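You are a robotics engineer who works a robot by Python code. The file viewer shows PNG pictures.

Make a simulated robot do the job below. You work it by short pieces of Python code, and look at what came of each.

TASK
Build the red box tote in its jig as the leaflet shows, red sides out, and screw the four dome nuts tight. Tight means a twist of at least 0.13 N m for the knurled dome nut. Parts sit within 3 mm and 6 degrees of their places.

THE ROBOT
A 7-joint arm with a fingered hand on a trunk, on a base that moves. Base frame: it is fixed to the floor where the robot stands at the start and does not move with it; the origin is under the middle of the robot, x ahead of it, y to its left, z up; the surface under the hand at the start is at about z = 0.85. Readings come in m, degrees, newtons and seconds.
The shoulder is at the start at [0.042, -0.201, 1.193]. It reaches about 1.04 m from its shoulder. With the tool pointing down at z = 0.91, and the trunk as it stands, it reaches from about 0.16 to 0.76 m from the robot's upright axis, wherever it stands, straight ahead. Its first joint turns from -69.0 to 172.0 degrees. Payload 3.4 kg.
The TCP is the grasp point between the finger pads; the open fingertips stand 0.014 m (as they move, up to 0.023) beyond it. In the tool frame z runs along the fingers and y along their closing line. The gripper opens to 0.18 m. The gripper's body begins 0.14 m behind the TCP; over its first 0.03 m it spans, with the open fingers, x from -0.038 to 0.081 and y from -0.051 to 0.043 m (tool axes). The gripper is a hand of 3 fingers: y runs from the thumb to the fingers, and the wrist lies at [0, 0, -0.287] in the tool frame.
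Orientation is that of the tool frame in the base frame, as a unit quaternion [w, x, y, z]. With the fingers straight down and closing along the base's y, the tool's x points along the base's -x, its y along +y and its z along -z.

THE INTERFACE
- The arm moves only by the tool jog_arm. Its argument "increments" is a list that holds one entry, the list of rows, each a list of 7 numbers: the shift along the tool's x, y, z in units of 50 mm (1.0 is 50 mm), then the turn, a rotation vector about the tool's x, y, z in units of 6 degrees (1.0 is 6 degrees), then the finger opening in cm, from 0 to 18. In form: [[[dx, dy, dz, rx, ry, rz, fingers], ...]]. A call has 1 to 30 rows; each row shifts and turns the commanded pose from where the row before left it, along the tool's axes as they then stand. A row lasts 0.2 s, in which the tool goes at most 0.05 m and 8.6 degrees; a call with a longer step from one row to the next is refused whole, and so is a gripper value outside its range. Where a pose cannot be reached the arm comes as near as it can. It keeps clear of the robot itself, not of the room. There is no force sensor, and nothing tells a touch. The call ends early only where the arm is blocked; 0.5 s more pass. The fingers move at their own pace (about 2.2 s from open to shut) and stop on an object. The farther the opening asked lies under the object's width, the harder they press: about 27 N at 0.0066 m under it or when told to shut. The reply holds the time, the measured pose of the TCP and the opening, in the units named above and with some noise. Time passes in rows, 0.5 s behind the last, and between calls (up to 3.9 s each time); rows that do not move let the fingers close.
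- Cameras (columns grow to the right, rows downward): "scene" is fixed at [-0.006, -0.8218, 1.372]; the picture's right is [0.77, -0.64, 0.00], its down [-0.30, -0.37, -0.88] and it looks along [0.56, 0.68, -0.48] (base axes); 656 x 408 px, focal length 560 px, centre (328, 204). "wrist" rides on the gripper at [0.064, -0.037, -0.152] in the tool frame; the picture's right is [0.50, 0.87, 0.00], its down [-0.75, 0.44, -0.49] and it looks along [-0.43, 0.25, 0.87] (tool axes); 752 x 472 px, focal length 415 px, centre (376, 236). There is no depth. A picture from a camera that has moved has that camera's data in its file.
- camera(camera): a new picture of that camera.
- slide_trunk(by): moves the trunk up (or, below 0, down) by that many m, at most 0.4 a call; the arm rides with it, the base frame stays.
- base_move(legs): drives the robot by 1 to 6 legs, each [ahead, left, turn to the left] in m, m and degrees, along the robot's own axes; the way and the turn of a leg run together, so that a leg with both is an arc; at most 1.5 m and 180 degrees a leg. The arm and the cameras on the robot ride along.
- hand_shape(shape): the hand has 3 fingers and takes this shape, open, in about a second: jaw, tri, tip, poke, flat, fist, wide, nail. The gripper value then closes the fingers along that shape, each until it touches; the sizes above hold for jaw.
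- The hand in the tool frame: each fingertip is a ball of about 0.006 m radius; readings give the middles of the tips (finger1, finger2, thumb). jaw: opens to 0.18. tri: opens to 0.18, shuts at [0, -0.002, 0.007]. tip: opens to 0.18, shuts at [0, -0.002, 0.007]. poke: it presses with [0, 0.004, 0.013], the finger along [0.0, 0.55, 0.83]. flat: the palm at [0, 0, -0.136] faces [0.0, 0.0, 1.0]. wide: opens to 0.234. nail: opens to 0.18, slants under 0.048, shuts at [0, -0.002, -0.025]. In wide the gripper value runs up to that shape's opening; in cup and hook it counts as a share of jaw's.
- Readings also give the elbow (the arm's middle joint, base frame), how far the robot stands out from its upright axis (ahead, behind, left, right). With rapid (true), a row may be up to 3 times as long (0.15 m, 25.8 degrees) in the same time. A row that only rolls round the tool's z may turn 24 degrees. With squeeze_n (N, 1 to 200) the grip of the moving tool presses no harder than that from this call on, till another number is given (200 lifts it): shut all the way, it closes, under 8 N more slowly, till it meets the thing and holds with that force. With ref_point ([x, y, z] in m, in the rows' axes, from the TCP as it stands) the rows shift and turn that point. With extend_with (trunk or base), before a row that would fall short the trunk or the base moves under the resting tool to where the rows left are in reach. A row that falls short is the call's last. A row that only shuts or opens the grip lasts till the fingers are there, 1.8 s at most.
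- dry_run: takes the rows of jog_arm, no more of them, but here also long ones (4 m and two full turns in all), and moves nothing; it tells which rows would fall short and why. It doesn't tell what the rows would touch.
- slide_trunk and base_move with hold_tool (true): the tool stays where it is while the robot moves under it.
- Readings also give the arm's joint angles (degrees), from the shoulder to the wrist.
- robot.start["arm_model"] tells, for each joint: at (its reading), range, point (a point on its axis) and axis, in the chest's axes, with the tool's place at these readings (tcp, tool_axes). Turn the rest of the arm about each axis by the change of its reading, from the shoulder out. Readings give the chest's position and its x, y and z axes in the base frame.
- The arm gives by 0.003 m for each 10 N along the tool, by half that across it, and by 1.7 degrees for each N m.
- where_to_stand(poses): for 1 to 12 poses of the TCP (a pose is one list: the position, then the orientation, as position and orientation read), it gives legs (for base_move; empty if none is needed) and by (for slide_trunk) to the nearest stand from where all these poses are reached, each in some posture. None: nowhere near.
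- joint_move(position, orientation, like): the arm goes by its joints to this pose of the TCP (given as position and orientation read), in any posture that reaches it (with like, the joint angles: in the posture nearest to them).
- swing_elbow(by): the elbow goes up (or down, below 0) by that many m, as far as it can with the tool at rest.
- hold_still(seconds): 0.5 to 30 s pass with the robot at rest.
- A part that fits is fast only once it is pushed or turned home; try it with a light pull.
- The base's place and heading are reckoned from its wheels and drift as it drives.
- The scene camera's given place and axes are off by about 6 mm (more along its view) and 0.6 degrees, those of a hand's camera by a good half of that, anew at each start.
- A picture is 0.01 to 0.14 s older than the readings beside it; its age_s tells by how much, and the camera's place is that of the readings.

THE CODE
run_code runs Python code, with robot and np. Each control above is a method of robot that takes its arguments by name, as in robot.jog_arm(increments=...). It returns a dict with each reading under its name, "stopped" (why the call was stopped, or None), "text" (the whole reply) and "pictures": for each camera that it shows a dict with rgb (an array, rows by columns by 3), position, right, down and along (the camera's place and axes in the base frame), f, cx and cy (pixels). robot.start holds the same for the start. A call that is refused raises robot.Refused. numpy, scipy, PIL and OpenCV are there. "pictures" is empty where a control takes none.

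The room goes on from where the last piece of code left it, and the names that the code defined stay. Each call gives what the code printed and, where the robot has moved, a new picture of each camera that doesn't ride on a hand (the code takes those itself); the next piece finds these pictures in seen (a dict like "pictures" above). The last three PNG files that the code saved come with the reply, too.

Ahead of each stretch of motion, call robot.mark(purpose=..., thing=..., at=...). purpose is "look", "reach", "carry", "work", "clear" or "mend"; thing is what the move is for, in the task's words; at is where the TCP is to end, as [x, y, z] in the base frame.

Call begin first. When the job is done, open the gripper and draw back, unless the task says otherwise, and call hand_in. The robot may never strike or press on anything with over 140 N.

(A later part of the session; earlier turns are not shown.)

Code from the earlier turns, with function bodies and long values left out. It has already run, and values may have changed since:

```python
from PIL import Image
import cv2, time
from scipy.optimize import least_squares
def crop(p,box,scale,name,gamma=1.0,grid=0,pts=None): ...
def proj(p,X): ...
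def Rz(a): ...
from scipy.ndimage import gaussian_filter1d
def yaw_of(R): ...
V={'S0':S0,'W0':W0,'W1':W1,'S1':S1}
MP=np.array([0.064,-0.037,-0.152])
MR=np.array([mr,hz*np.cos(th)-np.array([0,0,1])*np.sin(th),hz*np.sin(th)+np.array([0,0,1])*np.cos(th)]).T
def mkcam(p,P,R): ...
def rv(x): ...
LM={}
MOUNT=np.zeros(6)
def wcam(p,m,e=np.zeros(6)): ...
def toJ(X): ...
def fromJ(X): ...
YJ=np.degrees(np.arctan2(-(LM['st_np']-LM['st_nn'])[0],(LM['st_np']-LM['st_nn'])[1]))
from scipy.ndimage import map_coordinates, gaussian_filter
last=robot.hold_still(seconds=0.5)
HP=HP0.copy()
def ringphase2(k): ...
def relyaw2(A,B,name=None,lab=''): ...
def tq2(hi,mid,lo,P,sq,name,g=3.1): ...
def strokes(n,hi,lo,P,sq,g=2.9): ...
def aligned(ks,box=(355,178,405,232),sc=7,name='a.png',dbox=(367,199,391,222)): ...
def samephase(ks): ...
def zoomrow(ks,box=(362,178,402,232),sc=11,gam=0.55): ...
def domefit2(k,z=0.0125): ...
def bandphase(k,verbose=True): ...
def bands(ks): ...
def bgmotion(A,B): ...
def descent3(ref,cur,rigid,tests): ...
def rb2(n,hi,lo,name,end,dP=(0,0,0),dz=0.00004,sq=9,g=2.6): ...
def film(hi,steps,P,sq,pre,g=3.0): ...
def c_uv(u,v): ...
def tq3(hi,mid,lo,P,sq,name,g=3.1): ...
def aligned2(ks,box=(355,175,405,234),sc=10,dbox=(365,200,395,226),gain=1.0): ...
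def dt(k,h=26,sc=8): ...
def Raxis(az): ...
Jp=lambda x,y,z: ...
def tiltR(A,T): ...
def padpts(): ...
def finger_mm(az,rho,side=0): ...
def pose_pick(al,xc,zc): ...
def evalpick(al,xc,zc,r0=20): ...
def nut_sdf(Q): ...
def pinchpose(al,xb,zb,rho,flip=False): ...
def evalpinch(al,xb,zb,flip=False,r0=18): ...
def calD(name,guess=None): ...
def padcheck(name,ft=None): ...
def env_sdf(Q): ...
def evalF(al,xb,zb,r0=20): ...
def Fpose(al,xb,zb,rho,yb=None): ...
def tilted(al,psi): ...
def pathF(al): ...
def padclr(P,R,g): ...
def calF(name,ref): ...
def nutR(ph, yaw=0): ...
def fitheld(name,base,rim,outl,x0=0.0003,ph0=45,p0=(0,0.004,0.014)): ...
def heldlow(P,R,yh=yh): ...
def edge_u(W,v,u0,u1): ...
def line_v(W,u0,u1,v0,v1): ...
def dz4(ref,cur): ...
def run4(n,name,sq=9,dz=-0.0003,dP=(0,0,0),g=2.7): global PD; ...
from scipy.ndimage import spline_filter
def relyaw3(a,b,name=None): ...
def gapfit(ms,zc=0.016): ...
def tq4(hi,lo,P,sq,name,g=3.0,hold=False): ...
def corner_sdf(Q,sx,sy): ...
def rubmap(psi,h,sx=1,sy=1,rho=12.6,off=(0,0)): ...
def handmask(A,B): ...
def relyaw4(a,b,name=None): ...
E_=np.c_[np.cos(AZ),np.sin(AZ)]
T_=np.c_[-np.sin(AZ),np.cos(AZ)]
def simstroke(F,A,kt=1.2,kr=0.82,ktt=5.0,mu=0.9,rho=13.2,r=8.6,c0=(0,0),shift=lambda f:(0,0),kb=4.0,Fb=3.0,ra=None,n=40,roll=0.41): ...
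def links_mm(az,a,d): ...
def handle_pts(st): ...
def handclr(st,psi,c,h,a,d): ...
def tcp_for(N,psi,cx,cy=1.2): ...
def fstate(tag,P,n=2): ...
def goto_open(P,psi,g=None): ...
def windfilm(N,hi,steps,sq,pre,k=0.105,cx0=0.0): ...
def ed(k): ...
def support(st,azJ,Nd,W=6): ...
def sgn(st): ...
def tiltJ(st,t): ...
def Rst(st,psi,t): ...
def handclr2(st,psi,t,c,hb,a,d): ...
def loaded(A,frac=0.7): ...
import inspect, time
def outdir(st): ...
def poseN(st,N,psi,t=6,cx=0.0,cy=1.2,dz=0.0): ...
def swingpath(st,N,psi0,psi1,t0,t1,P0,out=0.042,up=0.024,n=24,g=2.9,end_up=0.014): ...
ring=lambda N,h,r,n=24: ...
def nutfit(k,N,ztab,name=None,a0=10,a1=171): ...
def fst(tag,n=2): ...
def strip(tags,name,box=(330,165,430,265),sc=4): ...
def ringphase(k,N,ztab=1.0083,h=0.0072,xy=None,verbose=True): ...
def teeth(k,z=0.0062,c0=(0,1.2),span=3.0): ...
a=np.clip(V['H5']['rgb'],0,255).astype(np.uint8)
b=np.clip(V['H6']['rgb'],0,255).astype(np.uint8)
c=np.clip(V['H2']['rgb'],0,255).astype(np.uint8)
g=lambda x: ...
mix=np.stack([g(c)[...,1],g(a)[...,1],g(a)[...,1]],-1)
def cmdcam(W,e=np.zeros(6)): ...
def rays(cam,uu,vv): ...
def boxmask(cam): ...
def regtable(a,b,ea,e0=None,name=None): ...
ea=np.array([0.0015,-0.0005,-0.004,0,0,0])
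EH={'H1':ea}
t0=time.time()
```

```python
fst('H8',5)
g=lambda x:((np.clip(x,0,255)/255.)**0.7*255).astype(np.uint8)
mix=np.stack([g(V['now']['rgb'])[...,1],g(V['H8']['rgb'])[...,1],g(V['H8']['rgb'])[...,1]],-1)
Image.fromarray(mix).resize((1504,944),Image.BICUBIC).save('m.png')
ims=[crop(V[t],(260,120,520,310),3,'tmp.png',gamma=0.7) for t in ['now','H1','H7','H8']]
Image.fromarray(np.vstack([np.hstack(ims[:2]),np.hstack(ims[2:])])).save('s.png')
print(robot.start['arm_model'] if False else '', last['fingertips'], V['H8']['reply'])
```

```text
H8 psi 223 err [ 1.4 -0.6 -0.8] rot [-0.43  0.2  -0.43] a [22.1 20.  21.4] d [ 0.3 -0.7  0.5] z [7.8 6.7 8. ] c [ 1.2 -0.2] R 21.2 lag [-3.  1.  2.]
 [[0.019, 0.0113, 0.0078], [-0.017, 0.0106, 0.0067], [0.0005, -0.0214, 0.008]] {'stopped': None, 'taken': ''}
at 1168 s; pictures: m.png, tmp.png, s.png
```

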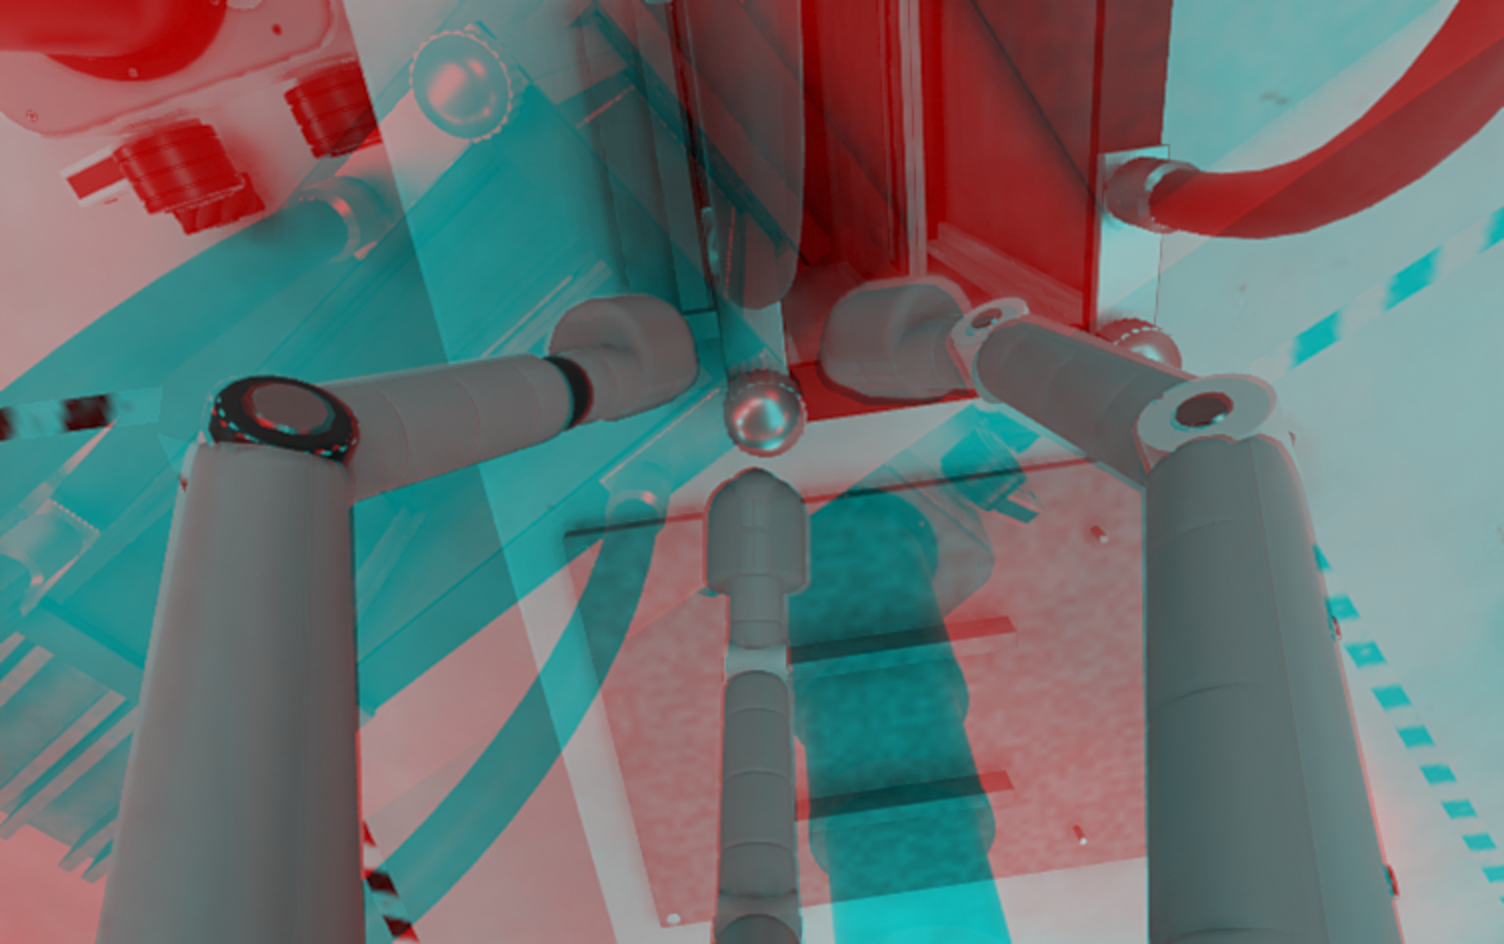

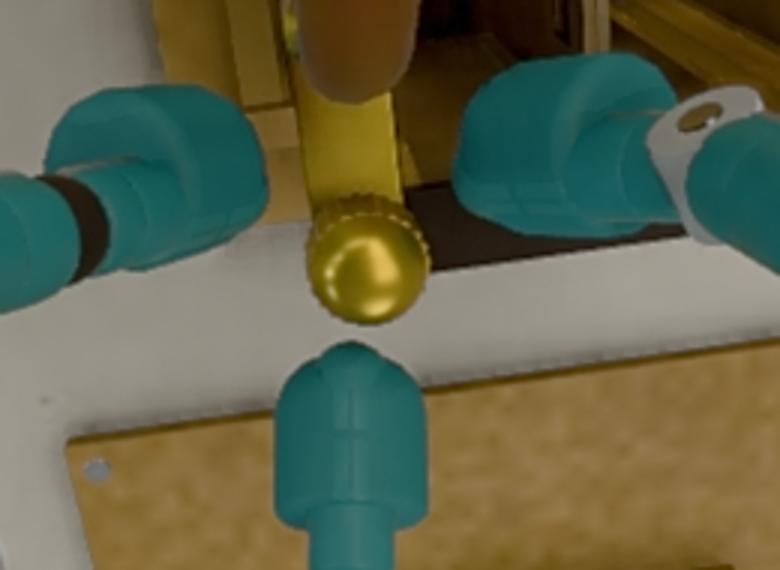

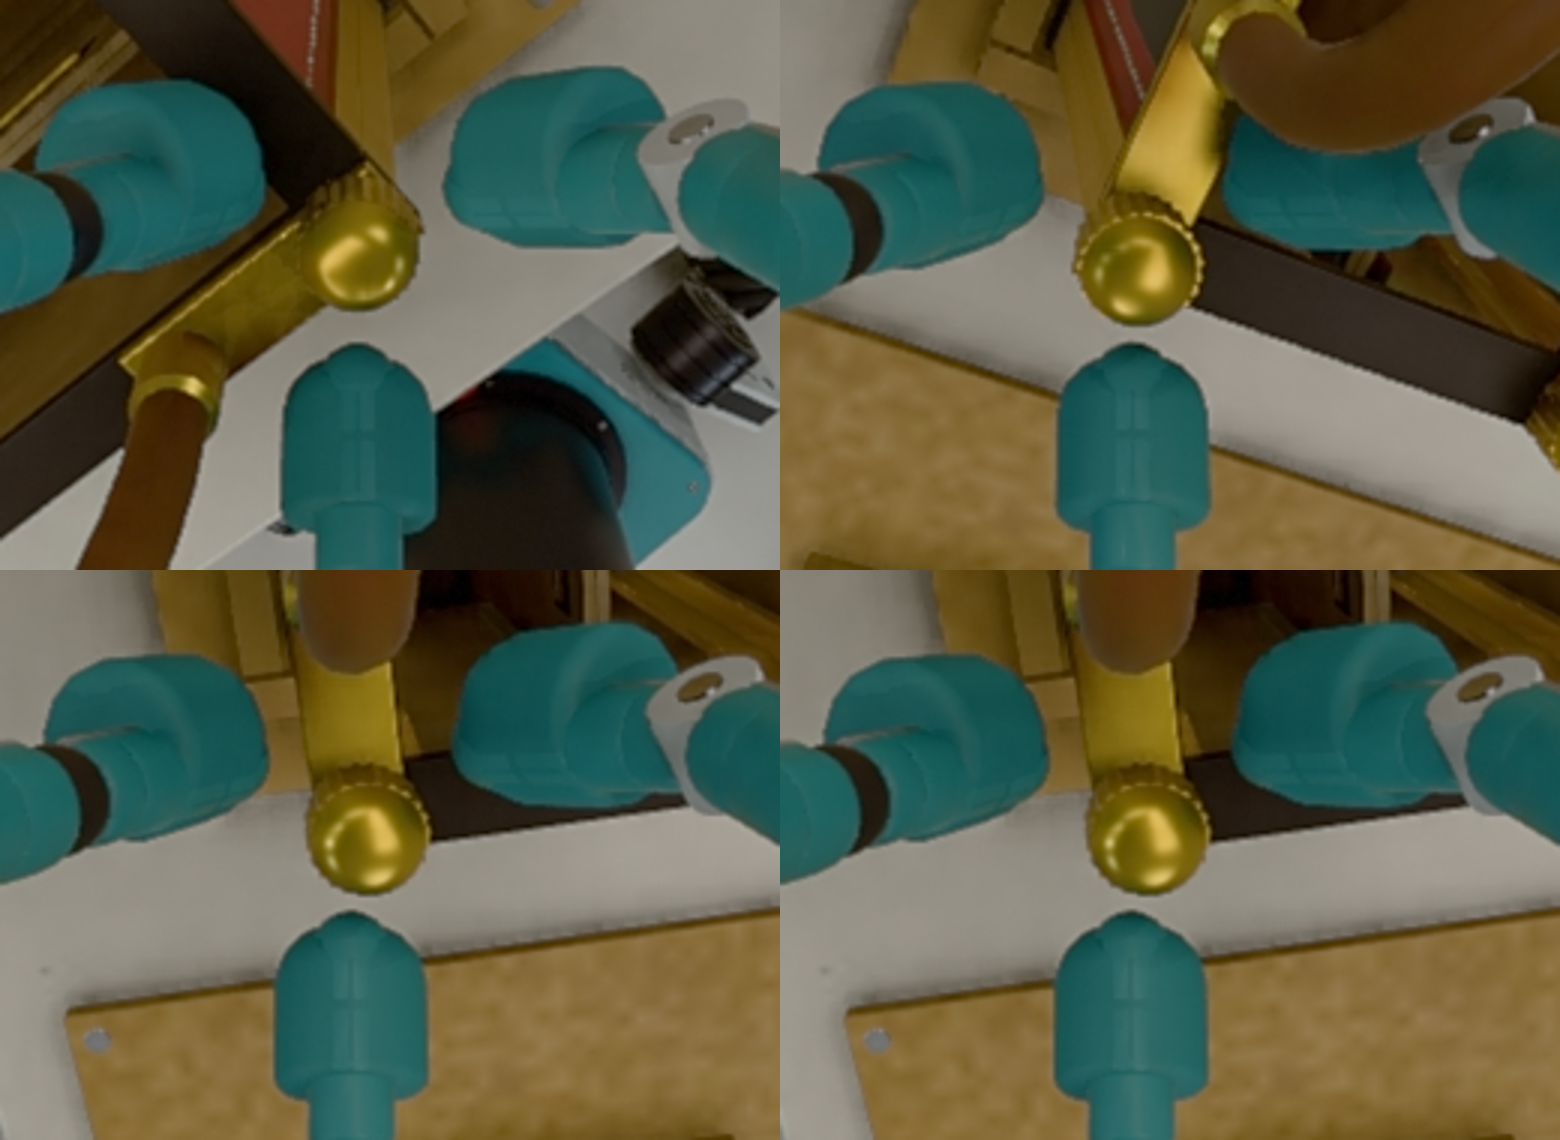

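```python
def tubemask(cam,off,r=0.009):
    m=np.zeros((472,752),np.uint8)
    for h in HP+off:
        z=(h-cam['position'])@cam['along']
        if z>0.02:
            u,v=proj(cam,h)
            if abs(u)<3000 and abs(v)<3000: cv2.circle(m,(int(u),int(v)),int(r*cam['f']/z),1,-1)
    return m
def regbox(a,b,st,Nt,e0=np.zeros(6),name=None):
    """hand pose error relative to the box (cmd coordinates), picture a taken as exact; Nt = nut axis at tab top in cmd coords"""
    A,B=V[a],V[b]; cam=cmdcam(A); off=Nt-np.r_[LM[st][:2],1.004]; ga=gaussian_filter(A['rgb'].mean(2),0.8)
    def msk(c):
        m=tubemask(c,off)
        for k in ('st_nn','st_np','st_pn','st_pp'):
            for h in (0.003,0.008):
                X=np.r_[LM[k][:2],1.004+h]+off; z=(X-c['position'])@c['along']
                if z>0.02: u,v=proj(c,X); cv2.circle(m,(int(u),int(v)),int(0.0115*c['f']/z),1,-1)
        return m
    hm=cv2.dilate(handmask(A,B),np.ones((9,9),np.uint8)); free=~((hm|msk(cam))>0); freeb=~((hm|msk(cmdcam(B,e0)))>0)
    gy,gx=np.gradient(ga); g=np.hypot(gx,gy); g[:6]=g[-6:]=0; g[:,:6]=g[:,-6:]=0
    vv,uu=np.nonzero((g>2.0)&free); d=rays(cam,uu,vv); on=lambda z: cam['position']+d*((z-cam['position'][2])/np.minimum(d[:,2],-0.05))[:,None]
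    X=on(Nt[2]-0.0025); q=np.abs((X-off-fromJ([0,0,0]))@Rz(YJ)*1000); S=np.abs(toJ(LM[st]))*1000
    ok=((np.abs(q[:,0]-S[0])<9.5)&(q[:,1]<S[1]+9.5))|((np.abs(q[:,1]-S[1])<9.5)&(q[:,0]<S[0]+9.5))
    tab=(np.abs(q[:,0]-S[0])<9.5)&(q[:,1]>S[1]-48); X[tab]=on(Nt[2]-0.0005)[tab]
    U=proj(cmdcam(B,e0),X); ok&=(U[:,0]>8)&(U[:,0]<744)&(U[:,1]>8)&(U[:,1]<464); ok[ok]=freeb[U[ok,1].astype(int),U[ok,0].astype(int)]
    X=X[ok]; vs,us=vv[ok],uu[ok]; x=e0.copy()
    def feat(rgb,sg):
        L=np.log(rgb.mean(2)+15); G=gaussian_gradient_magnitude(L,sg); return G/(gaussian_filter(G,4)+0.01)
    for sg in (2.0,1.0):
        I0=feat(A['rgb'],sg)[vs,us]; sp=spline_filter(feat(B['rgb'],sg))
        def f(e):
            U=proj(cmdcam(B,e),X); return np.r_[(map_coordinates(sp,[U[:,1]-.5,U[:,0]-.5],order=3,prefilter=False,mode='nearest')-I0)/0.15,(e[3:]-e0[3:])/np.radians(0.03)]
        s=least_squares(f,x,x_scale=0.001,loss='soft_l1',max_nfev=14); x=s.x
    P,R=B['cmd']; P=P+x[:3]; R=rv(x[3:])@R; c=R.T@(Nt+[0,0,0.0065]-P)*1000
    print(a,'->',b,len(X),'hand-box err',(x[:3]*1000).round(2),np.degrees(x[3:]).round(2),'nut(h6.5) in tool',c.round(2),'mad %.2f'%np.median(np.abs(s.fun)))
    if name:
        im=np.clip(B['rgb'],0,255).astype(np.uint8).copy(); U=proj(cmdcam(B,x),X).astype(int); im[np.clip(U[:,1],0,471),np.clip(U[:,0],0,751)]=(0,255,255); Image.fromarray(im).save(name)
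    return x
from scipy.ndimage import gaussian_gradient_magnitude
Nt=np.array([0.4141,-0.1207,1.0083])
for k in ['H0','H2','H3','H4','H5','H6','H7']:
    print('   table give',((EH[k]-ea)[:3]*1000).round(2),np.degrees(EH[k][3:]).round(2)); regbox('H1',k,'st_nn',Nt,e0=EH[k]-ea,name='m.png' if k=='H5' else None)
```

```text
table give [-0.08 -0.42 -0.4 ] [ 0.01  0.03 -0.17]
H1 -> H0 4092 hand-box err [ 0.02 -0.47 -1.38] [-0.01 -0.27 -0.12] nut(h6.5) in tool [ 1.17  0.45 19.75] mad 0.83
   table give [ 0.04 -0.24 -0.89] [-0.03  0.01 -0.03]
H1 -> H2 4021 hand-box err [ 0.08 -0.3  -0.71] [0.03 0.02 0.02] nut(h6.5) in tool [0.39 0.97 6.31] mad 0.50
   table give [-0.17  0.15  1.89] [ 0.1  -0.31  0.39]
H1 -> H3 3370 hand-box err [-0.31 -0.25  1.53] [ 0.16 -0.42  0.47] nut(h6.5) in tool [0.58 1.39 4.59] mad 0.81
   table give [-0.18  0.47  2.48] [-0.09 -0.24  0.41]
H1 -> H4 2403 hand-box err [-0.34 -0.47  0.85] [ 0.1  -0.78  0.58] nut(h6.5) in tool [0.41 1.25 3.44] mad 1.42
   table give [0.43 1.35 2.35] [-0.28 -0.04  0.46]
H1 -> H5 1599 hand-box err [ 1.12 -0.98 -1.32] [-0.14 -1.07  0.69] nut(h6.5) in tool [-0.29 -0.26  0.66] mad 2.23
   table give [-2.09 -2.64  1.74] [-0.33 -0.25  0.35]
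H1 -> H6 732 hand-box err [ 4.49  0.88 16.62] [-0.32 13.36 -0.16] nut(h6.5) in tool [-3.32  1.43 18.99] mad 2.87
   table give [0.09 1.03 1.56] [-0.07 -0.38  0.25]
H1 -> H7 1131 hand-box err [ 7.2   4.32 14.77] [ 0.21 12.57 -0.43] nut(h6.5) in tool [-6.26  2.57 22.45] mad 2.93
at 1168 s; pictures: m.png
```

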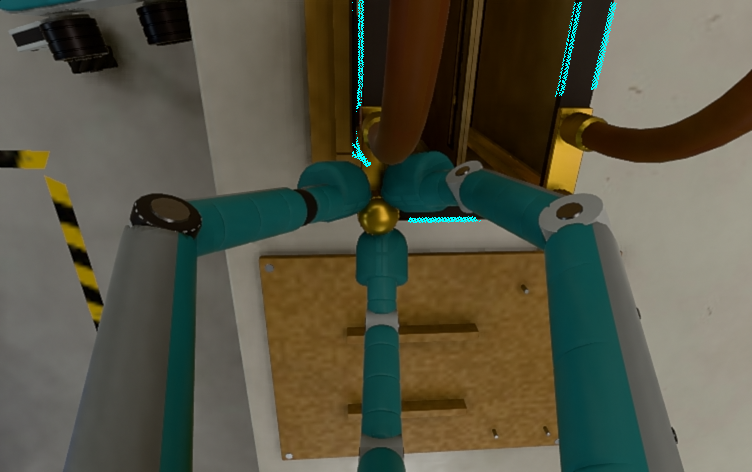

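```python
def edgeobs(W,cam,X,tdir,hw=4,ming=3.0):
    L=gaussian_filter(W['rgb'],(0.5,0.5,0)); U=proj(cam,X); U2=proj(cam,X+tdir*0.001); out=[]
    for x,u,u2 in zip(X,U,U2):
        if not(8<u[0]<744 and 8<u[1]<464): continue
        t=(u2-u)/np.linalg.norm(u2-u); n=np.array([-t[1],t[0]]); s_=np.arange(-hw-2,hw+2.01,0.1)
        col=np.mean([np.stack([map_coordinates(L[...,c],[(u+t*o+s_[:,None]*n)[:,1]-.5,(u+t*o+s_[:,None]*n)[:,0]-.5],order=1) for c in range(3)],1) for o in(-1.5,0,1.5)],0)
        if ((col[:,1]>1.15*col[:,0])&(col[:,2]>1.15*col[:,0])).any(): continue
        g=np.linalg.norm(gaussian_filter1d(col,4,axis=0,order=1),axis=1)*10; g[np.abs(s_)>hw]=0; i=g.argmax()
        if g[i]<ming: continue
        wg=np.clip(g-0.6*g[i],0,None)*(np.abs(s_-s_[i])<1.5); out.append((x,u+n*(wg@s_)/wg.sum(),n))
    return out
def boxlines(k,Nt,e,name=None):
    W=V[k]; ex,ey=Rz(YJ)[:,0],Rz(YJ)[:,1]; o=Nt+[0,0,-0.0025]; L={}
    L['far_out']=([o+ex*0.0892+ey*y for y in np.arange(0.05,0.12,0.003)],ey)
    L['short_out']=([o+ex*x-ey*0.007 for x in np.arange(0.014,0.07,0.002)],ex)
    L['fartab_out']=([Nt+ex*0.0887+ey*y for y in np.arange(0.012,0.024,0.001)],ey)
    L['fartab_end']=([Nt+ex*x+ey*0.045 for x in np.arange(0.077,0.081,0.0005)],ex)
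    L['tab_in']=([Nt+ex*0.0065+ey*y for y in np.arange(0.012,0.028,0.001)],ey)
    L['tab_out']=([Nt-ex*0.0065+ey*y for y in np.arange(0.012,0.028,0.001)],ey)
    L['near_out']=([o-ex*0.007+ey*y for y in np.arange(0.05,0.12,0.003)],ey)
    cam=cmdcam(W,e); txt=''; pts=[]
    for n_,(X,t) in L.items():
        ob=edgeobs(W,cam,np.array(X),t,hw=7)
        if len(ob)<3: txt+=' %s --'%n_; continue
        nrm=np.cross(t,[0,0,1.]); nrm=ex if abs(t@ex)<0.5 else ey; r=[]
        for x,u,n in ob:
            J=(proj(cam,x+nrm*0.001)-proj(cam,x))@n; r.append((u-proj(cam,x))@n/J); pts.append(u)
        txt+=' %s %.2f(%.2f)'%(n_,np.median(r),np.median(np.abs(r-np.median(r))))
    print(k,txt)
    if name: crop(W,(300,0,650,300),3.5,name,gamma=0.7,pts=np.array(pts))
for k in ['H0','H1','H2','H3','H4','H5','H6','H7']: boxlines(k,Nt,EH[k]-ea,name={'H1':'a.png','H5':'b.png','H7':'c.png'}.get(k))
```

```text
H0  far_out -1.08(0.04) short_out -0.69(0.05) fartab_out -- fartab_end -2.43(0.01) tab_in -1.44(1.24) tab_out -0.01(0.06) near_out 0.91(0.01)
H1  far_out -1.22(0.04) short_out -0.41(0.06) fartab_out 0.14(0.01) fartab_end -2.27(0.01) tab_in -2.78(0.04) tab_out -0.01(0.05) near_out 0.86(0.03)
H2  far_out -1.37(0.04) short_out -0.36(0.06) fartab_out -- fartab_end -2.20(0.01) tab_in -- tab_out -0.04(0.05) near_out 0.81(0.02)
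H3  far_out -0.98(0.04) short_out -0.19(0.05) fartab_out 3.49(0.26) fartab_end -2.04(0.02) tab_in -- tab_out 0.13(0.05) near_out 0.25(0.79)
H4  far_out -0.81(0.01) short_out -0.23(0.05) fartab_out -0.19(0.47) fartab_end -1.91(0.02) tab_in -- tab_out 0.12(0.05) near_out 0.29(0.03)
H5  far_out -1.15(0.01) short_out 0.14(0.02) fartab_out -0.33(0.06) fartab_end -1.59(0.00) tab_in -- tab_out -0.85(0.02) near_out -0.78(0.01)
H6  far_out 0.64(0.03) short_out 0.59(0.02) fartab_out 1.49(0.06) fartab_end -1.12(0.00) tab_in 1.24(0.04) tab_out 0.31(0.32) near_out -0.80(0.01)
H7  far_out 0.69(0.05) short_out 0.09(0.01) fartab_out 1.44(0.07) fartab_end -1.66(0.01) tab_in 1.20(0.06) tab_out 0.34(0.52) near_out -0.52(0.02)
at 1168 s; pictures: a.png, b.png, c.png
```

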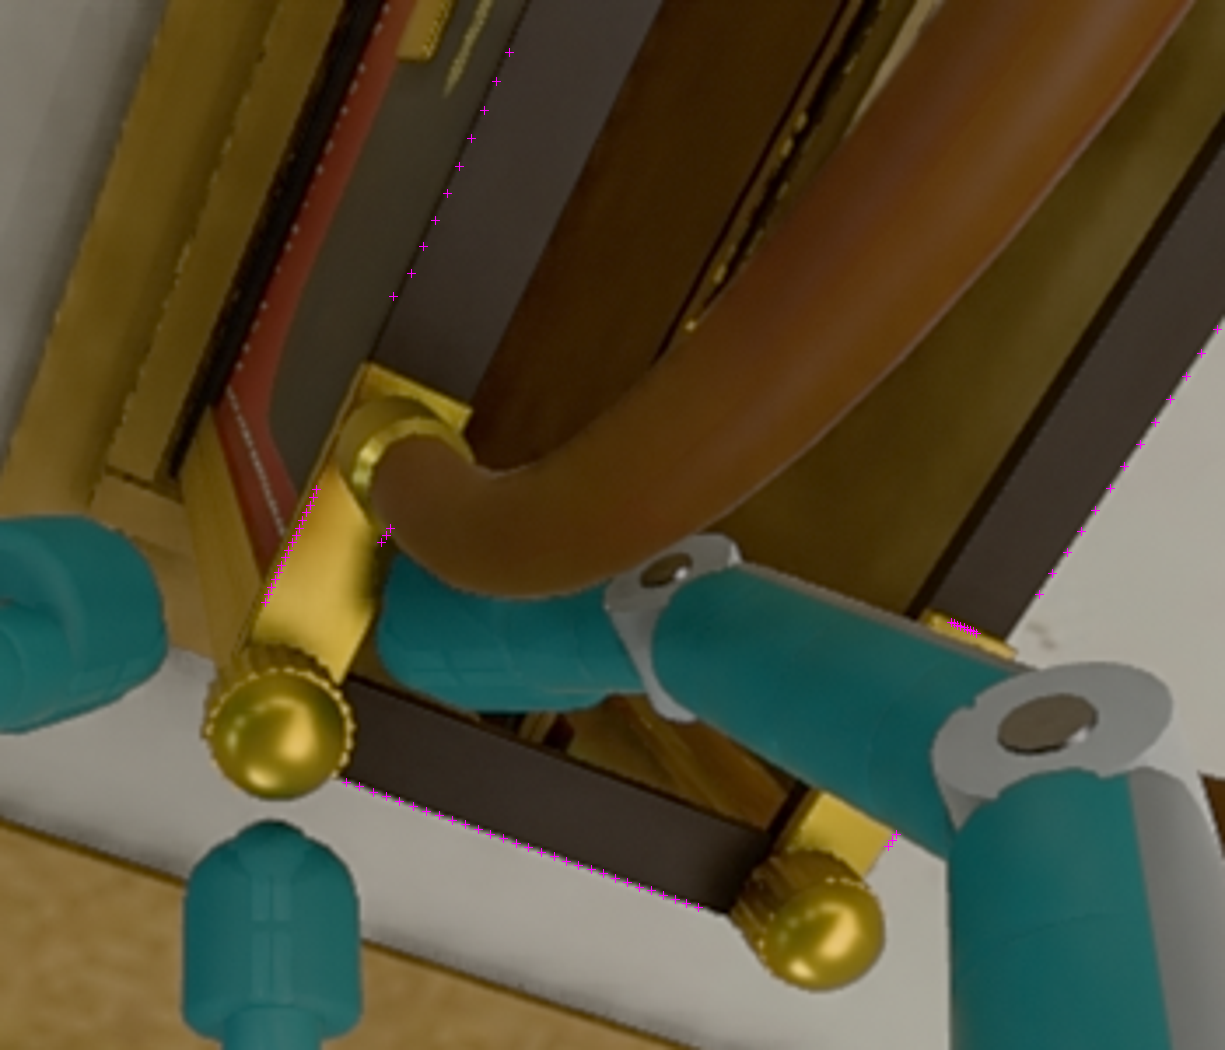

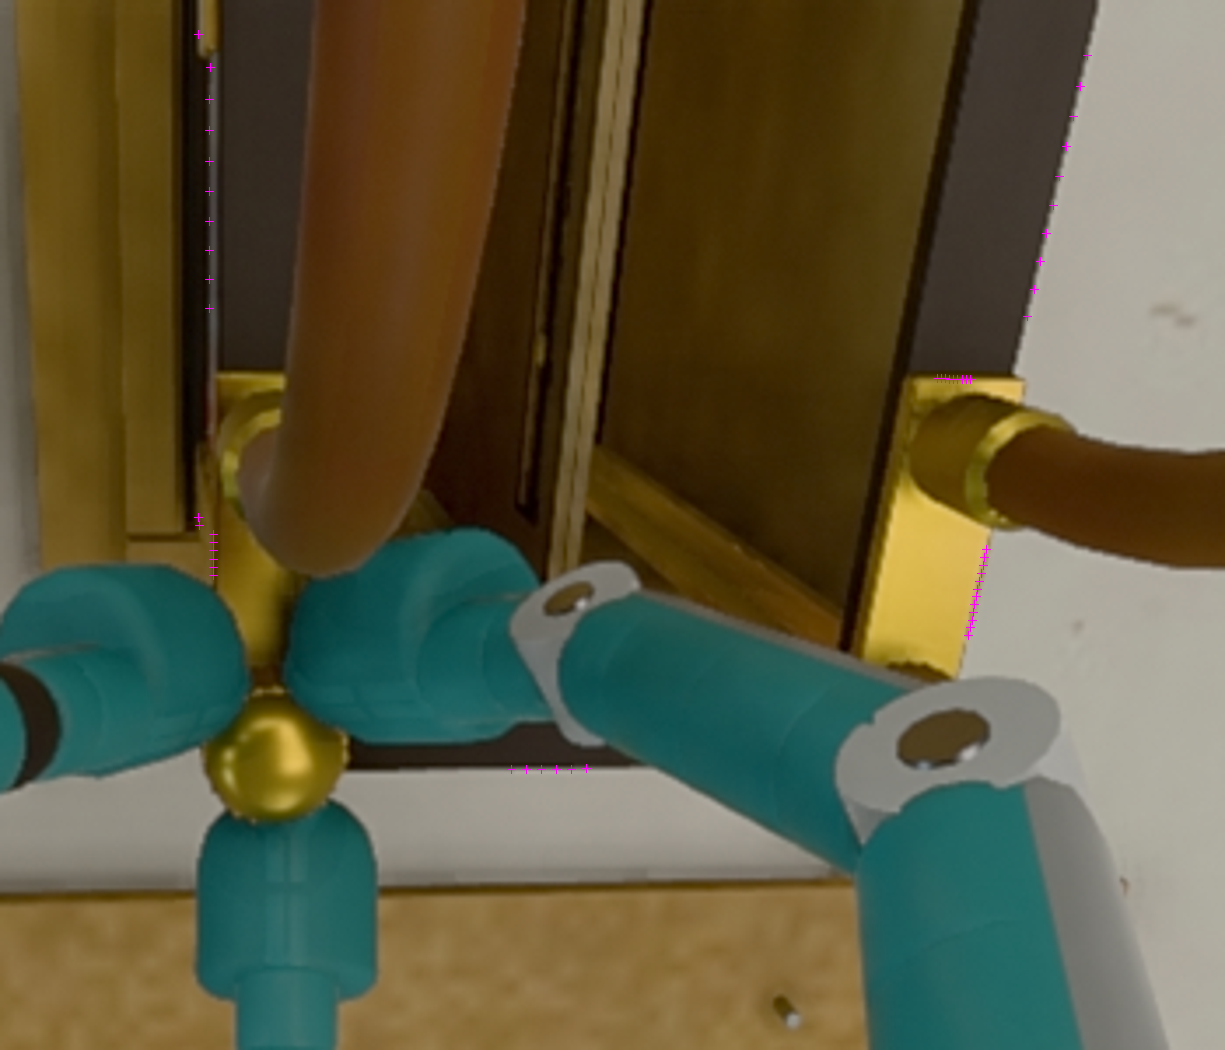

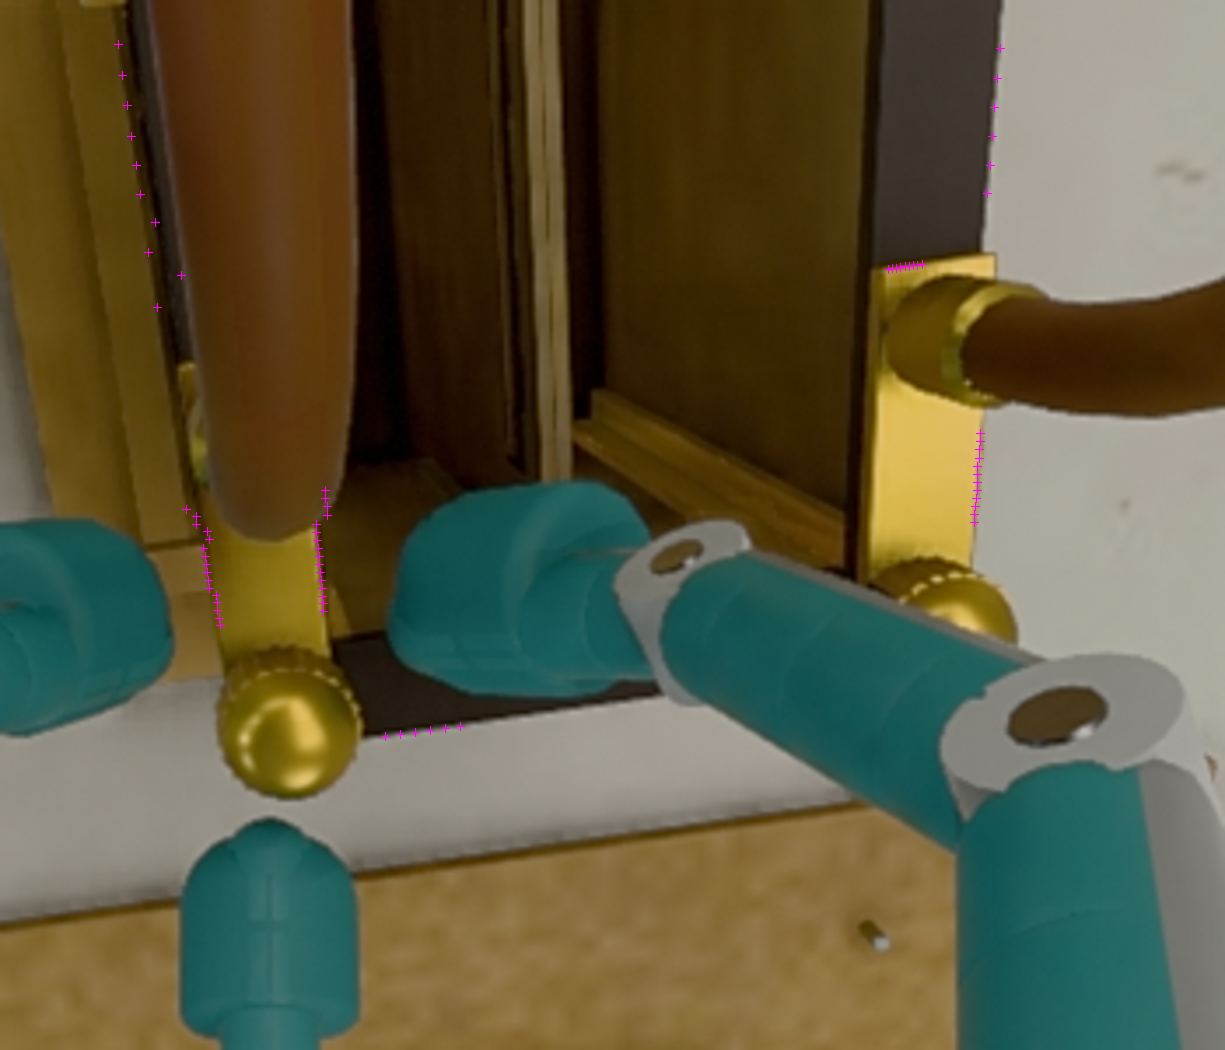

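```python
keys=list(V.keys()); print(len(keys))
def row(k):
    W=V[k]
    if 'read' not in W or 'fingertips' not in W['read']: return
    r=W['read']; ft=np.array(r['fingertips'])*1000; a=(ft[:,:2]*E_).sum(1); d=(ft[:,:2]*T_).sum(1); P,R=W['cmd']
    if not(1.012<P[2]<1.03) or r['finger_gap']>0.02: return
    print('%-7s t%.0f psi %3.0f P %.1f %.1f %.1f a %5.1f %5.1f %5.1f d %5.1f %5.1f %5.1f z %4.1f %4.1f %4.1f gap %.1f'%(k,r['clock'],yaw_of(R)%360,*(P*1000),*a,*d,*ft[:,2],r['finger_gap']*1000))
ks=sorted([k for k in keys if 'read' in V[k]],key=lambda k:V[k]['read']['clock'])
for k in ks: row(k)
```

```text
9.1 65.3 1018.8 a  12.9   7.4  11.8 d  -0.3  -4.8   0.9 z  4.3  6.2  6.3 gap 15.2
R0a     t632 psi 266 P 449.1 65.3 1018.8 a  12.9   7.4  11.8 d  -0.3  -4.8   0.9 z  4.3  6.2  6.3 gap 15.2
G60     t637 psi 294 P 449.4 66.5 1018.8 a  14.0  12.0  10.2 d  -2.4  -1.2  -0.5 z  6.9  5.7  6.8 gap 13.1
G61     t638 psi 272 P 449.4 66.5 1018.8 a  11.9  13.2  10.2 d  -2.4  -2.9  -0.5 z  6.7  6.0  6.8 gap 13.5
G62     t639 psi 267 P 449.4 66.5 1018.8 a  12.3  12.9  11.0 d  -1.3  -2.9   0.9 z  6.3  6.8  6.3 gap 14.1
R1a     t639 psi 267 P 449.4 66.5 1018.8 a  12.3  12.9  11.0 d  -1.3  -2.9   0.9 z  6.3  6.8  6.3 gap 14.1
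G70     t644 psi 296 P 451.4 68.5 1018.8 a   7.1  10.4  12.4 d  -3.4   1.2  -0.1 z  4.0  5.3  5.9 gap 19.4
G71     t646 psi 291 P 451.4 68.5 1018.8 a   5.9   7.5  12.5 d   2.0  -0.8   0.5 z  4.0  4.7  6.8 gap 16.7
G900    t666 psi 294 P 448.4 65.2 1018.8 a  12.5  12.9  13.1 d  -2.7   0.2   0.6 z  5.6  6.0  6.0 gap 19.0
G901    t667 psi 272 P 448.4 65.2 1018.8 a  10.8  12.8  12.6 d   3.9  -3.4  -0.5 z  7.1  6.2  5.1 gap 19.8
G910    t672 psi 294 P 448.4 65.2 1018.8 a   9.7   9.2  12.2 d  -1.9  -2.4   0.1 z  4.8  5.3  5.6 gap 19.9
G911    t672 psi 272 P 448.4 65.2 1018.8 a   4.1   9.4  14.7 d  10.8  -2.9   0.1 z  1.8  4.9  6.6 gap 19.8
H0_     t678 psi 300 P 448.4 65.3 1019.0 a  11.4  10.7  15.2 d  -2.1  -2.0   0.3 z  6.6  7.2  5.2 gap 18.3
H296    t679 psi 296 P 448.4 65.3 1019.0 a  11.2  10.3  15.2 d  -0.1  -2.5   0.3 z  7.3  5.9  5.2 gap 18.6
H292    t680 psi 292 P 448.4 65.3 1019.0 a  11.9  10.7  15.2 d  -0.4  -2.6   0.3 z  6.4  5.9  5.2 gap 18.6
H288    t681 psi 288 P 448.4 65.3 1019.0 a  -0.5   6.5  15.9 d   6.9   3.2  -0.2 z  3.8  5.2  5.7 gap 15.0
W164g   t721 psi 264 P 447.0 67.3 1019.8 a   5.0  12.7   8.6 d  -1.1  -4.2   0.2 z  4.9  7.2  6.6 gap 11.7
W165g   t727 psi 268 P 447.4 65.1 1019.8 a   9.7  10.3  10.1 d  -1.1  -5.4  -0.3 z  5.6  6.8  7.6 gap 10.4
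W166g   t732 psi 270 P 447.1 64.5 1019.8 a  13.2   4.2   7.3 d  -2.8  -8.1  -0.1 z  5.5  7.1  7.0 gap 4.6
W172g   t768 psi 270 P 528.0 51.4 1020.0 a  13.1  12.4  11.3 d  -1.5  -1.9   0.0 z  7.4  7.5  6.1 gap 13.9
W173f   t772 psi 276 P 528.0 51.4 1020.0 a  12.0  12.0  10.1 d  -0.8  -2.8   0.3 z  7.1  6.5  6.5 gap 12.9
W173g   t774 psi 270 P 528.0 51.4 1020.0 a  10.2  12.3  10.1 d   1.3  -1.3   0.3 z  5.7  7.1  6.5 gap 13.3
W175f   t792 psi 276 P 528.0 51.0 1020.0 a  12.2  14.5  11.2 d  -0.1  -1.1   0.2 z  7.4  6.8  6.0 gap 14.5
W175g   t793 psi 270 P 528.0 51.0 1020.0 a  12.2  13.9  11.2 d  -0.1  -2.4   0.2 z  7.4  5.9  6.0 gap 14.6
W177f   t807 psi 276 P 528.5 51.0 1020.0 a  13.7  13.1  12.5 d  -1.3  -0.9   0.5 z  7.3  7.4  5.8 gap 14.9
W177g   t808 psi 270 P 528.5 51.0 1020.0 a  11.9  12.6  12.5 d   2.2  -1.7   0.5 z  7.6  6.6  5.8 gap 15.3
F10     t876 psi 304 P 528.2 51.0 1020.0 a  11.3  14.6  12.0 d   0.8  -0.5   0.4 z  7.5  7.7  6.2 gap 14.2
F11     t877 psi 300 P 528.2 51.0 1020.0 a  12.8  14.2  11.1 d  -0.6   0.9  -0.4 z  6.8  7.4  5.8 gap 14.2
F12     t878 psi 294 P 528.2 51.0 1020.0 a  12.1  14.0  10.3 d  -0.9  -0.6  -1.1 z  7.5  7.3  7.4 gap 13.8
F13     t878 psi 290 P 528.2 51.0 1020.0 a  12.9  13.4  10.3 d  -2.3  -0.8  -1.1 z  6.5  7.5  7.4 gap 13.2
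F14     t879 psi 284 P 528.2 51.0 1020.0 a  12.9  13.4  10.3 d  -2.3  -0.8  -1.1 z  6.5  7.5  7.4 gap 13.1
F15     t880 psi 280 P 528.2 51.0 1020.0 a  12.9  13.5  10.3 d  -2.3  -1.0  -1.1 z  6.5  7.0  7.4 gap 13.2
F16     t881 psi 274 P 528.2 51.0 1020.0 a  10.2  15.0  10.1 d  -1.7  -0.9   0.2 z  6.5  7.6  6.0 gap 12.9
W182f   t898 psi  96 P 495.7 -137.9 1019.6 a  10.1  15.1  10.4 d  -4.0  -3.0  -0.6 z  6.2  6.9  7.7 gap 12.1
W182g   t898 psi  90 P 495.7 -137.9 1019.6 a   9.4  15.1  10.3 d  -3.3  -3.0   0.5 z  6.3  6.9  6.4 gap 11.7
W184f   t911 psi  90 P 495.8 -137.1 1019.6 a  10.8  13.3  10.5 d  -3.8  -4.1  -0.2 z  5.6  7.3  6.1 gap 15.3
W185f   t916 psi  98 P 495.6 -136.9 1019.6 a  11.0  10.2   9.3 d  -4.9  -4.4   0.4 z  6.0  7.2  6.2 gap 9.7
W185g   t917 psi  92 P 495.6 -136.9 1019.6 a   8.6  12.0   9.1 d  -2.8  -3.4   0.4 z  6.1  8.0  6.8 gap 9.4
W208    t955 psi 134 P 415.6 -121.9 1025.3 a  12.2  14.5  10.6 d  -0.2  -0.4   0.4 z  7.1  7.8  6.8 gap 13.1
W209    t957 psi  84 P 415.6 -121.9 1023.8 a  12.2  14.0  10.6 d  -0.2  -1.8   0.4 z  7.1  7.3  6.8 gap 13.0
D0f     t961 psi  90 P 414.9 -121.9 1024.0 a  13.1  14.5  11.0 d  -0.2  -1.2   0.3 z  7.4  7.1  6.9 gap 13.5
D0g     t962 psi  86 P 414.9 -121.9 1024.0 a  12.9  13.6  10.2 d  -0.5  -0.1  -1.0 z  7.1  6.8  5.9 gap 13.0
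D1f     t967 psi  90 P 414.9 -121.9 1024.0 a  11.2  14.2  10.7 d  -1.0  -0.7   0.3 z  7.8  7.1  5.4 gap 13.9
D1g     t968 psi  86 P 414.9 -121.9 1024.0 a  12.3  14.2  10.2 d  -1.1  -0.7   0.1 z  7.6  7.1  7.0 gap 14.0
D2f     t973 psi  90 P 414.9 -121.9 1024.0 a  11.5  13.6  11.4 d   0.1  -0.8   1.0 z  7.1  6.7  6.8 gap 15.7
D2g     t973 psi  86 P 414.9 -121.9 1024.0 a  11.5  14.1  11.4 d   0.1  -1.2   1.0 z  7.1  7.3  6.8 gap 15.0
D50     t1036 psi 134 P 414.9 -121.9 1022.7 a  12.7  14.2  11.7 d  -0.6  -0.8   0.0 z  7.0  6.8  6.6 gap 13.8
D51     t1037 psi 124 P 414.9 -121.9 1022.7 a  13.0  13.3  11.7 d   0.3  -1.6   0.0 z  7.2  7.0  6.6 gap 13.9
D52     t1038 psi 114 P 414.9 -121.9 1022.7 a  12.3  13.3  11.7 d  -0.4  -1.6   0.0 z  6.7  7.0  6.6 gap 13.9
D53     t1039 psi 104 P 414.9 -121.9 1022.7 a  13.2  12.5  11.4 d   1.2  -0.7   0.3 z  7.3  6.9  7.2 gap 13.9
D54     t1040 psi  94 P 414.9 -121.9 1022.7 a  13.3  12.8  12.4 d  -0.4  -2.4   0.7 z  7.4  7.0  7.7 gap 14.0
D55     t1040 psi  84 P 414.9 -121.9 1022.7 a  13.2  12.1  12.4 d  -1.7  -3.1   0.7 z  6.8  6.6  7.7 gap 13.9
D7g     t1046 psi  84 P 414.9 -121.9 1024.3 a  12.5  13.3  12.2 d  -0.3  -0.4  -0.1 z  7.5  6.4  6.9 gap 14.3
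D8g     t1080 psi  84 P 415.2 -121.9 1024.2 a  12.1  13.3  10.9 d  -0.3  -0.6  -0.3 z  7.4  7.2  6.6 gap 14.8
D90g    t1103 psi  84 P 415.2 -121.9 1024.2 a  12.6  13.1  11.8 d  -1.0  -0.4   0.4 z  6.7  6.5  6.0 gap 13.7
D91g    t1108 psi  84 P 415.2 -121.9 1024.2 a  12.7  13.9  12.2 d   0.0  -1.5  -0.3 z  7.0  7.4  6.9 gap 13.6
D92g    t1113 psi  84 P 415.2 -121.9 1024.2 a  13.2  12.0  11.5 d  -0.9   0.8  -0.1 z  6.6  8.2  5.5 gap 15.3
D93g    t1118 psi  84 P 415.2 -121.9 1024.2 a  13.0  12.5  12.7 d  -1.1  -0.1  -0.5 z  6.8  7.5  5.7 gap 14.3
D94g    t1123 psi  84 P 415.2 -121.9 1024.2 a  13.0  13.8  11.3 d  -1.4  -0.5  -0.1 z  7.7  6.9  5.6 gap 14.0
E0g     t1128 psi 100 P 414.6 -121.5 1023.8 a  12.8  12.7  11.3 d  -1.8   1.4   0.6 z  7.1  6.7  5.2 gap 15.0
E1g     t1133 psi 100 P 414.6 -121.5 1023.8 a  12.8  12.9  11.0 d  -1.4  -2.7   0.0 z  6.7  7.2  6.2 gap 14.7
E2g     t1137 psi 100 P 414.6 -121.5 1023.8 a  11.1  14.3  11.1 d  -3.9  -3.4  -0.1 z  8.0  7.1  7.0 gap 10.5
E3g     t1142 psi 100 P 414.6 -121.5 1023.8 a  12.1  11.6  11.9 d  -5.0  -4.6   0.2 z  7.3  8.4  5.9 gap 13.8
E4g     t1147 psi 100 P 414.6 -121.5 1023.8 a  13.5  11.4  10.2 d  -4.2  -3.7  -0.3 z  7.2  7.0  6.2 gap 13.0
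G0      t1151 psi 135 P 414.1 -121.5 1023.6 a  14.9  12.8  11.8 d   0.8  -0.2   0.4 z  6.8  7.3  7.0 gap 13.6
G1      t1152 psi 124 P 413.6 -120.7 1023.6 a  14.0  12.8  11.2 d  -1.6   0.0  -0.2 z  6.9  7.0  5.9 gap 13.0
G2      t1153 psi 113 P 413.5 -119.7 1023.6 a  15.4  11.2  11.3 d  -2.3  -1.4  -0.7 z  7.0  6.3  7.8 gap 11.8
G3      t1154 psi 102 P 413.7 -118.7 1023.6 a  15.4  12.6   9.7 d  -2.3  -0.9  -0.1 z  7.0  7.3  6.7 gap 12.5
G4      t1154 psi  91 P 414.4 -117.7 1023.6 a  13.5   6.2   4.7 d   1.1   5.4  -0.2 z  6.3  4.4  4.6 gap 11.2
H2      t1163 psi 254 P 412.4 -120.9 1021.7 a  13.4  14.1  10.6 d  -0.4   0.6   0.9 z  6.7  6.5  6.1 gap 14.0
H3      t1164 psi 248 P 412.5 -120.8 1017.7 a  12.2  14.0   9.3 d   0.1  -0.8  -0.8 z  6.8  6.8  6.3 gap 14.1
H4      t1165 psi 240 P 412.8 -120.2 1017.3 a  11.7  14.8   9.3 d  -2.1  -1.5  -0.8 z  6.1  7.0  6.3 gap 14.1
H5      t1166 psi 231 P 413.3 -119.7 1016.8 a  10.5  15.1   9.3 d  -2.2  -1.3  -0.8 z  5.8  8.2  6.3 gap 14.9
H6      t1167 psi 223 P 413.9 -119.3 1016.9 a  -2.8   6.4   9.3 d  11.8   5.0   0.2 z  2.5  4.6  4.5 gap 10.7
at 1168 s; pictures: none, as the robot has not moved
```

```python
import linecache,re
names=sorted([k for k in linecache.cache if re.fullmatch(r'code\d+',k)],key=lambda s:int(s[4:])); print(len(names),names[-3:])
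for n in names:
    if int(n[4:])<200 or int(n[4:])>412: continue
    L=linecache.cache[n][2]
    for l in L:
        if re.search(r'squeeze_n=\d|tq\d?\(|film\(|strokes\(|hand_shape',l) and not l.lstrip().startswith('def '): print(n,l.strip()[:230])
print(list(last['pictures'].keys()))
```

```text
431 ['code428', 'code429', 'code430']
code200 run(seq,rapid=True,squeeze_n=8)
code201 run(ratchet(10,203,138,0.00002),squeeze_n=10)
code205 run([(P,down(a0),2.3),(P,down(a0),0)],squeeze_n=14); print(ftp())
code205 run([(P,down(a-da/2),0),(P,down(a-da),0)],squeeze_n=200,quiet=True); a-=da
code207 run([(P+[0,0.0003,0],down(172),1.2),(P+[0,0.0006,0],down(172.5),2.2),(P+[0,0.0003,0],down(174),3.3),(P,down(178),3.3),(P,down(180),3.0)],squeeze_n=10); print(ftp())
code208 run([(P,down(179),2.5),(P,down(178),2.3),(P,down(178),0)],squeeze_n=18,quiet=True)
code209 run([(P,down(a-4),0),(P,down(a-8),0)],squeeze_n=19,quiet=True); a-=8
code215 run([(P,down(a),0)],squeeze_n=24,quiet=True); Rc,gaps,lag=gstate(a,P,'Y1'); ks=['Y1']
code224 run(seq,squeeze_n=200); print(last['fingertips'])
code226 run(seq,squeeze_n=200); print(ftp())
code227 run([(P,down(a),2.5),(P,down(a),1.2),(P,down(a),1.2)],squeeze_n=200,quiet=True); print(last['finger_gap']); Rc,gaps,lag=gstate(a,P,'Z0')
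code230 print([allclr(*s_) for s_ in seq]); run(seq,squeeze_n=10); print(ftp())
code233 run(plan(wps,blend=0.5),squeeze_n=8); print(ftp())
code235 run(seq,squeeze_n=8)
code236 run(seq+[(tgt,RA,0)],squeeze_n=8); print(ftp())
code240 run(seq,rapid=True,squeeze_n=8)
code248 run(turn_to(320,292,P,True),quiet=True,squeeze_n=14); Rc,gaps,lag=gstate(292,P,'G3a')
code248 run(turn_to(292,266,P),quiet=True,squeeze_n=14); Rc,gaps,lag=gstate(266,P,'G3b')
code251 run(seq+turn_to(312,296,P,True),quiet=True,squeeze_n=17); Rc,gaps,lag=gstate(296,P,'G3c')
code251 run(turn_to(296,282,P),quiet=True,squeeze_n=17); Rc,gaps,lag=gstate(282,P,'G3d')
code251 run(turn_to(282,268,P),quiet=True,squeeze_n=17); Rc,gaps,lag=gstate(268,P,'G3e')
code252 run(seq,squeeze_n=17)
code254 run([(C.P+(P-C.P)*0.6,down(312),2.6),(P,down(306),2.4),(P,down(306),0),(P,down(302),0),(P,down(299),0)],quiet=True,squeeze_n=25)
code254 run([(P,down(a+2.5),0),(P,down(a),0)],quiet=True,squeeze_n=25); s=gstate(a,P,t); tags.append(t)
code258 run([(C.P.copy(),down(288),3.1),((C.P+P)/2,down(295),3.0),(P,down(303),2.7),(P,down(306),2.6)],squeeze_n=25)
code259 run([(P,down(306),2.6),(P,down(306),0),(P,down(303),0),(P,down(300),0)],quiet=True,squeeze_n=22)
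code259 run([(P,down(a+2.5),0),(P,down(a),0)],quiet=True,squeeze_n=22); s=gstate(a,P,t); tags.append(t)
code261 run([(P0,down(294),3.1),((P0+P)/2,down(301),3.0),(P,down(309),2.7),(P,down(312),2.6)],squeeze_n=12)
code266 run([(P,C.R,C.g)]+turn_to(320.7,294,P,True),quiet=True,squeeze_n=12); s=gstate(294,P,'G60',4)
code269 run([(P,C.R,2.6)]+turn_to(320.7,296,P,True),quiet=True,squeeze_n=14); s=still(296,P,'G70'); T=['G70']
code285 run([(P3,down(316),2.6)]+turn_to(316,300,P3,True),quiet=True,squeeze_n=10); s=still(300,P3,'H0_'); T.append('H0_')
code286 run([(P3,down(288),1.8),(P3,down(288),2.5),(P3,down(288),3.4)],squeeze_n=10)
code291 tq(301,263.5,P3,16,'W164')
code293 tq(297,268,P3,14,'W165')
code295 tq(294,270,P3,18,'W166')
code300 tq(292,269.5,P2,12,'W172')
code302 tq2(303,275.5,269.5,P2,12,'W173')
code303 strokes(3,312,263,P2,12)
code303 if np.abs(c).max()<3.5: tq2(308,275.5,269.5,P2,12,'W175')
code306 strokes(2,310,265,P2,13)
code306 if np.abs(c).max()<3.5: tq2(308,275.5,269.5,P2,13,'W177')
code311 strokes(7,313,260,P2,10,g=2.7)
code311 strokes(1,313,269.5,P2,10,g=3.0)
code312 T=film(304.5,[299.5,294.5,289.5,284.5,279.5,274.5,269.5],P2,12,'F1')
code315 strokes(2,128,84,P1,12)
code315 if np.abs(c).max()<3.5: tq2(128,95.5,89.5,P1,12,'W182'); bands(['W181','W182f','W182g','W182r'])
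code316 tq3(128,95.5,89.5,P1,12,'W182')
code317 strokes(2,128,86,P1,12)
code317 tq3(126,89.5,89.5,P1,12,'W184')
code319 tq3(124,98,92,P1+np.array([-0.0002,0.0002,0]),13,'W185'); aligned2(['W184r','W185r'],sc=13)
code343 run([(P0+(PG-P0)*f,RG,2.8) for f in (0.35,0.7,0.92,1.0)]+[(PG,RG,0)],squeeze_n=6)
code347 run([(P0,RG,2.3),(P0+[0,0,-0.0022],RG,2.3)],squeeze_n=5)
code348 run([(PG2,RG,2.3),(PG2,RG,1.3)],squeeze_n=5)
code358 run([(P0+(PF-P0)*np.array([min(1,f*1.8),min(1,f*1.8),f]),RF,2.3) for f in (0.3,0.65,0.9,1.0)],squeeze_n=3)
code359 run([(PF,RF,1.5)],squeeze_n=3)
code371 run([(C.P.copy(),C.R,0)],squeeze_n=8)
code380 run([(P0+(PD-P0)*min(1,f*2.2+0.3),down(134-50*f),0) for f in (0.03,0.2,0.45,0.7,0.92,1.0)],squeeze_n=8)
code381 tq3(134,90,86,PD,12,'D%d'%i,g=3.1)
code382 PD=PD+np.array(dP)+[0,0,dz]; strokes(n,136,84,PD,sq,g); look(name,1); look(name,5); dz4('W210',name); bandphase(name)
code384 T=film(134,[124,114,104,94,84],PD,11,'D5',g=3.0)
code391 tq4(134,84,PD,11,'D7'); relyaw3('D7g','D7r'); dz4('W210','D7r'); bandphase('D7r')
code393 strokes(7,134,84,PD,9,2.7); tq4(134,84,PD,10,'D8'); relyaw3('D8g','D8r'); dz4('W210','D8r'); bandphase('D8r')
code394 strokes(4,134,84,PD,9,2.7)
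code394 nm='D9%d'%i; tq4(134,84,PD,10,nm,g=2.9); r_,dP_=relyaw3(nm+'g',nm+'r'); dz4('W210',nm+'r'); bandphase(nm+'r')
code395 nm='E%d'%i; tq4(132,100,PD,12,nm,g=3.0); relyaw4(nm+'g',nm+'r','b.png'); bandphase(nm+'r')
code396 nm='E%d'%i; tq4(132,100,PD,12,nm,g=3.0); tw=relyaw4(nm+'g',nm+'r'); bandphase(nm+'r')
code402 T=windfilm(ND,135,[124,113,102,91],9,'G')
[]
at 1168 s; pictures: none, as the robot has not moved
```

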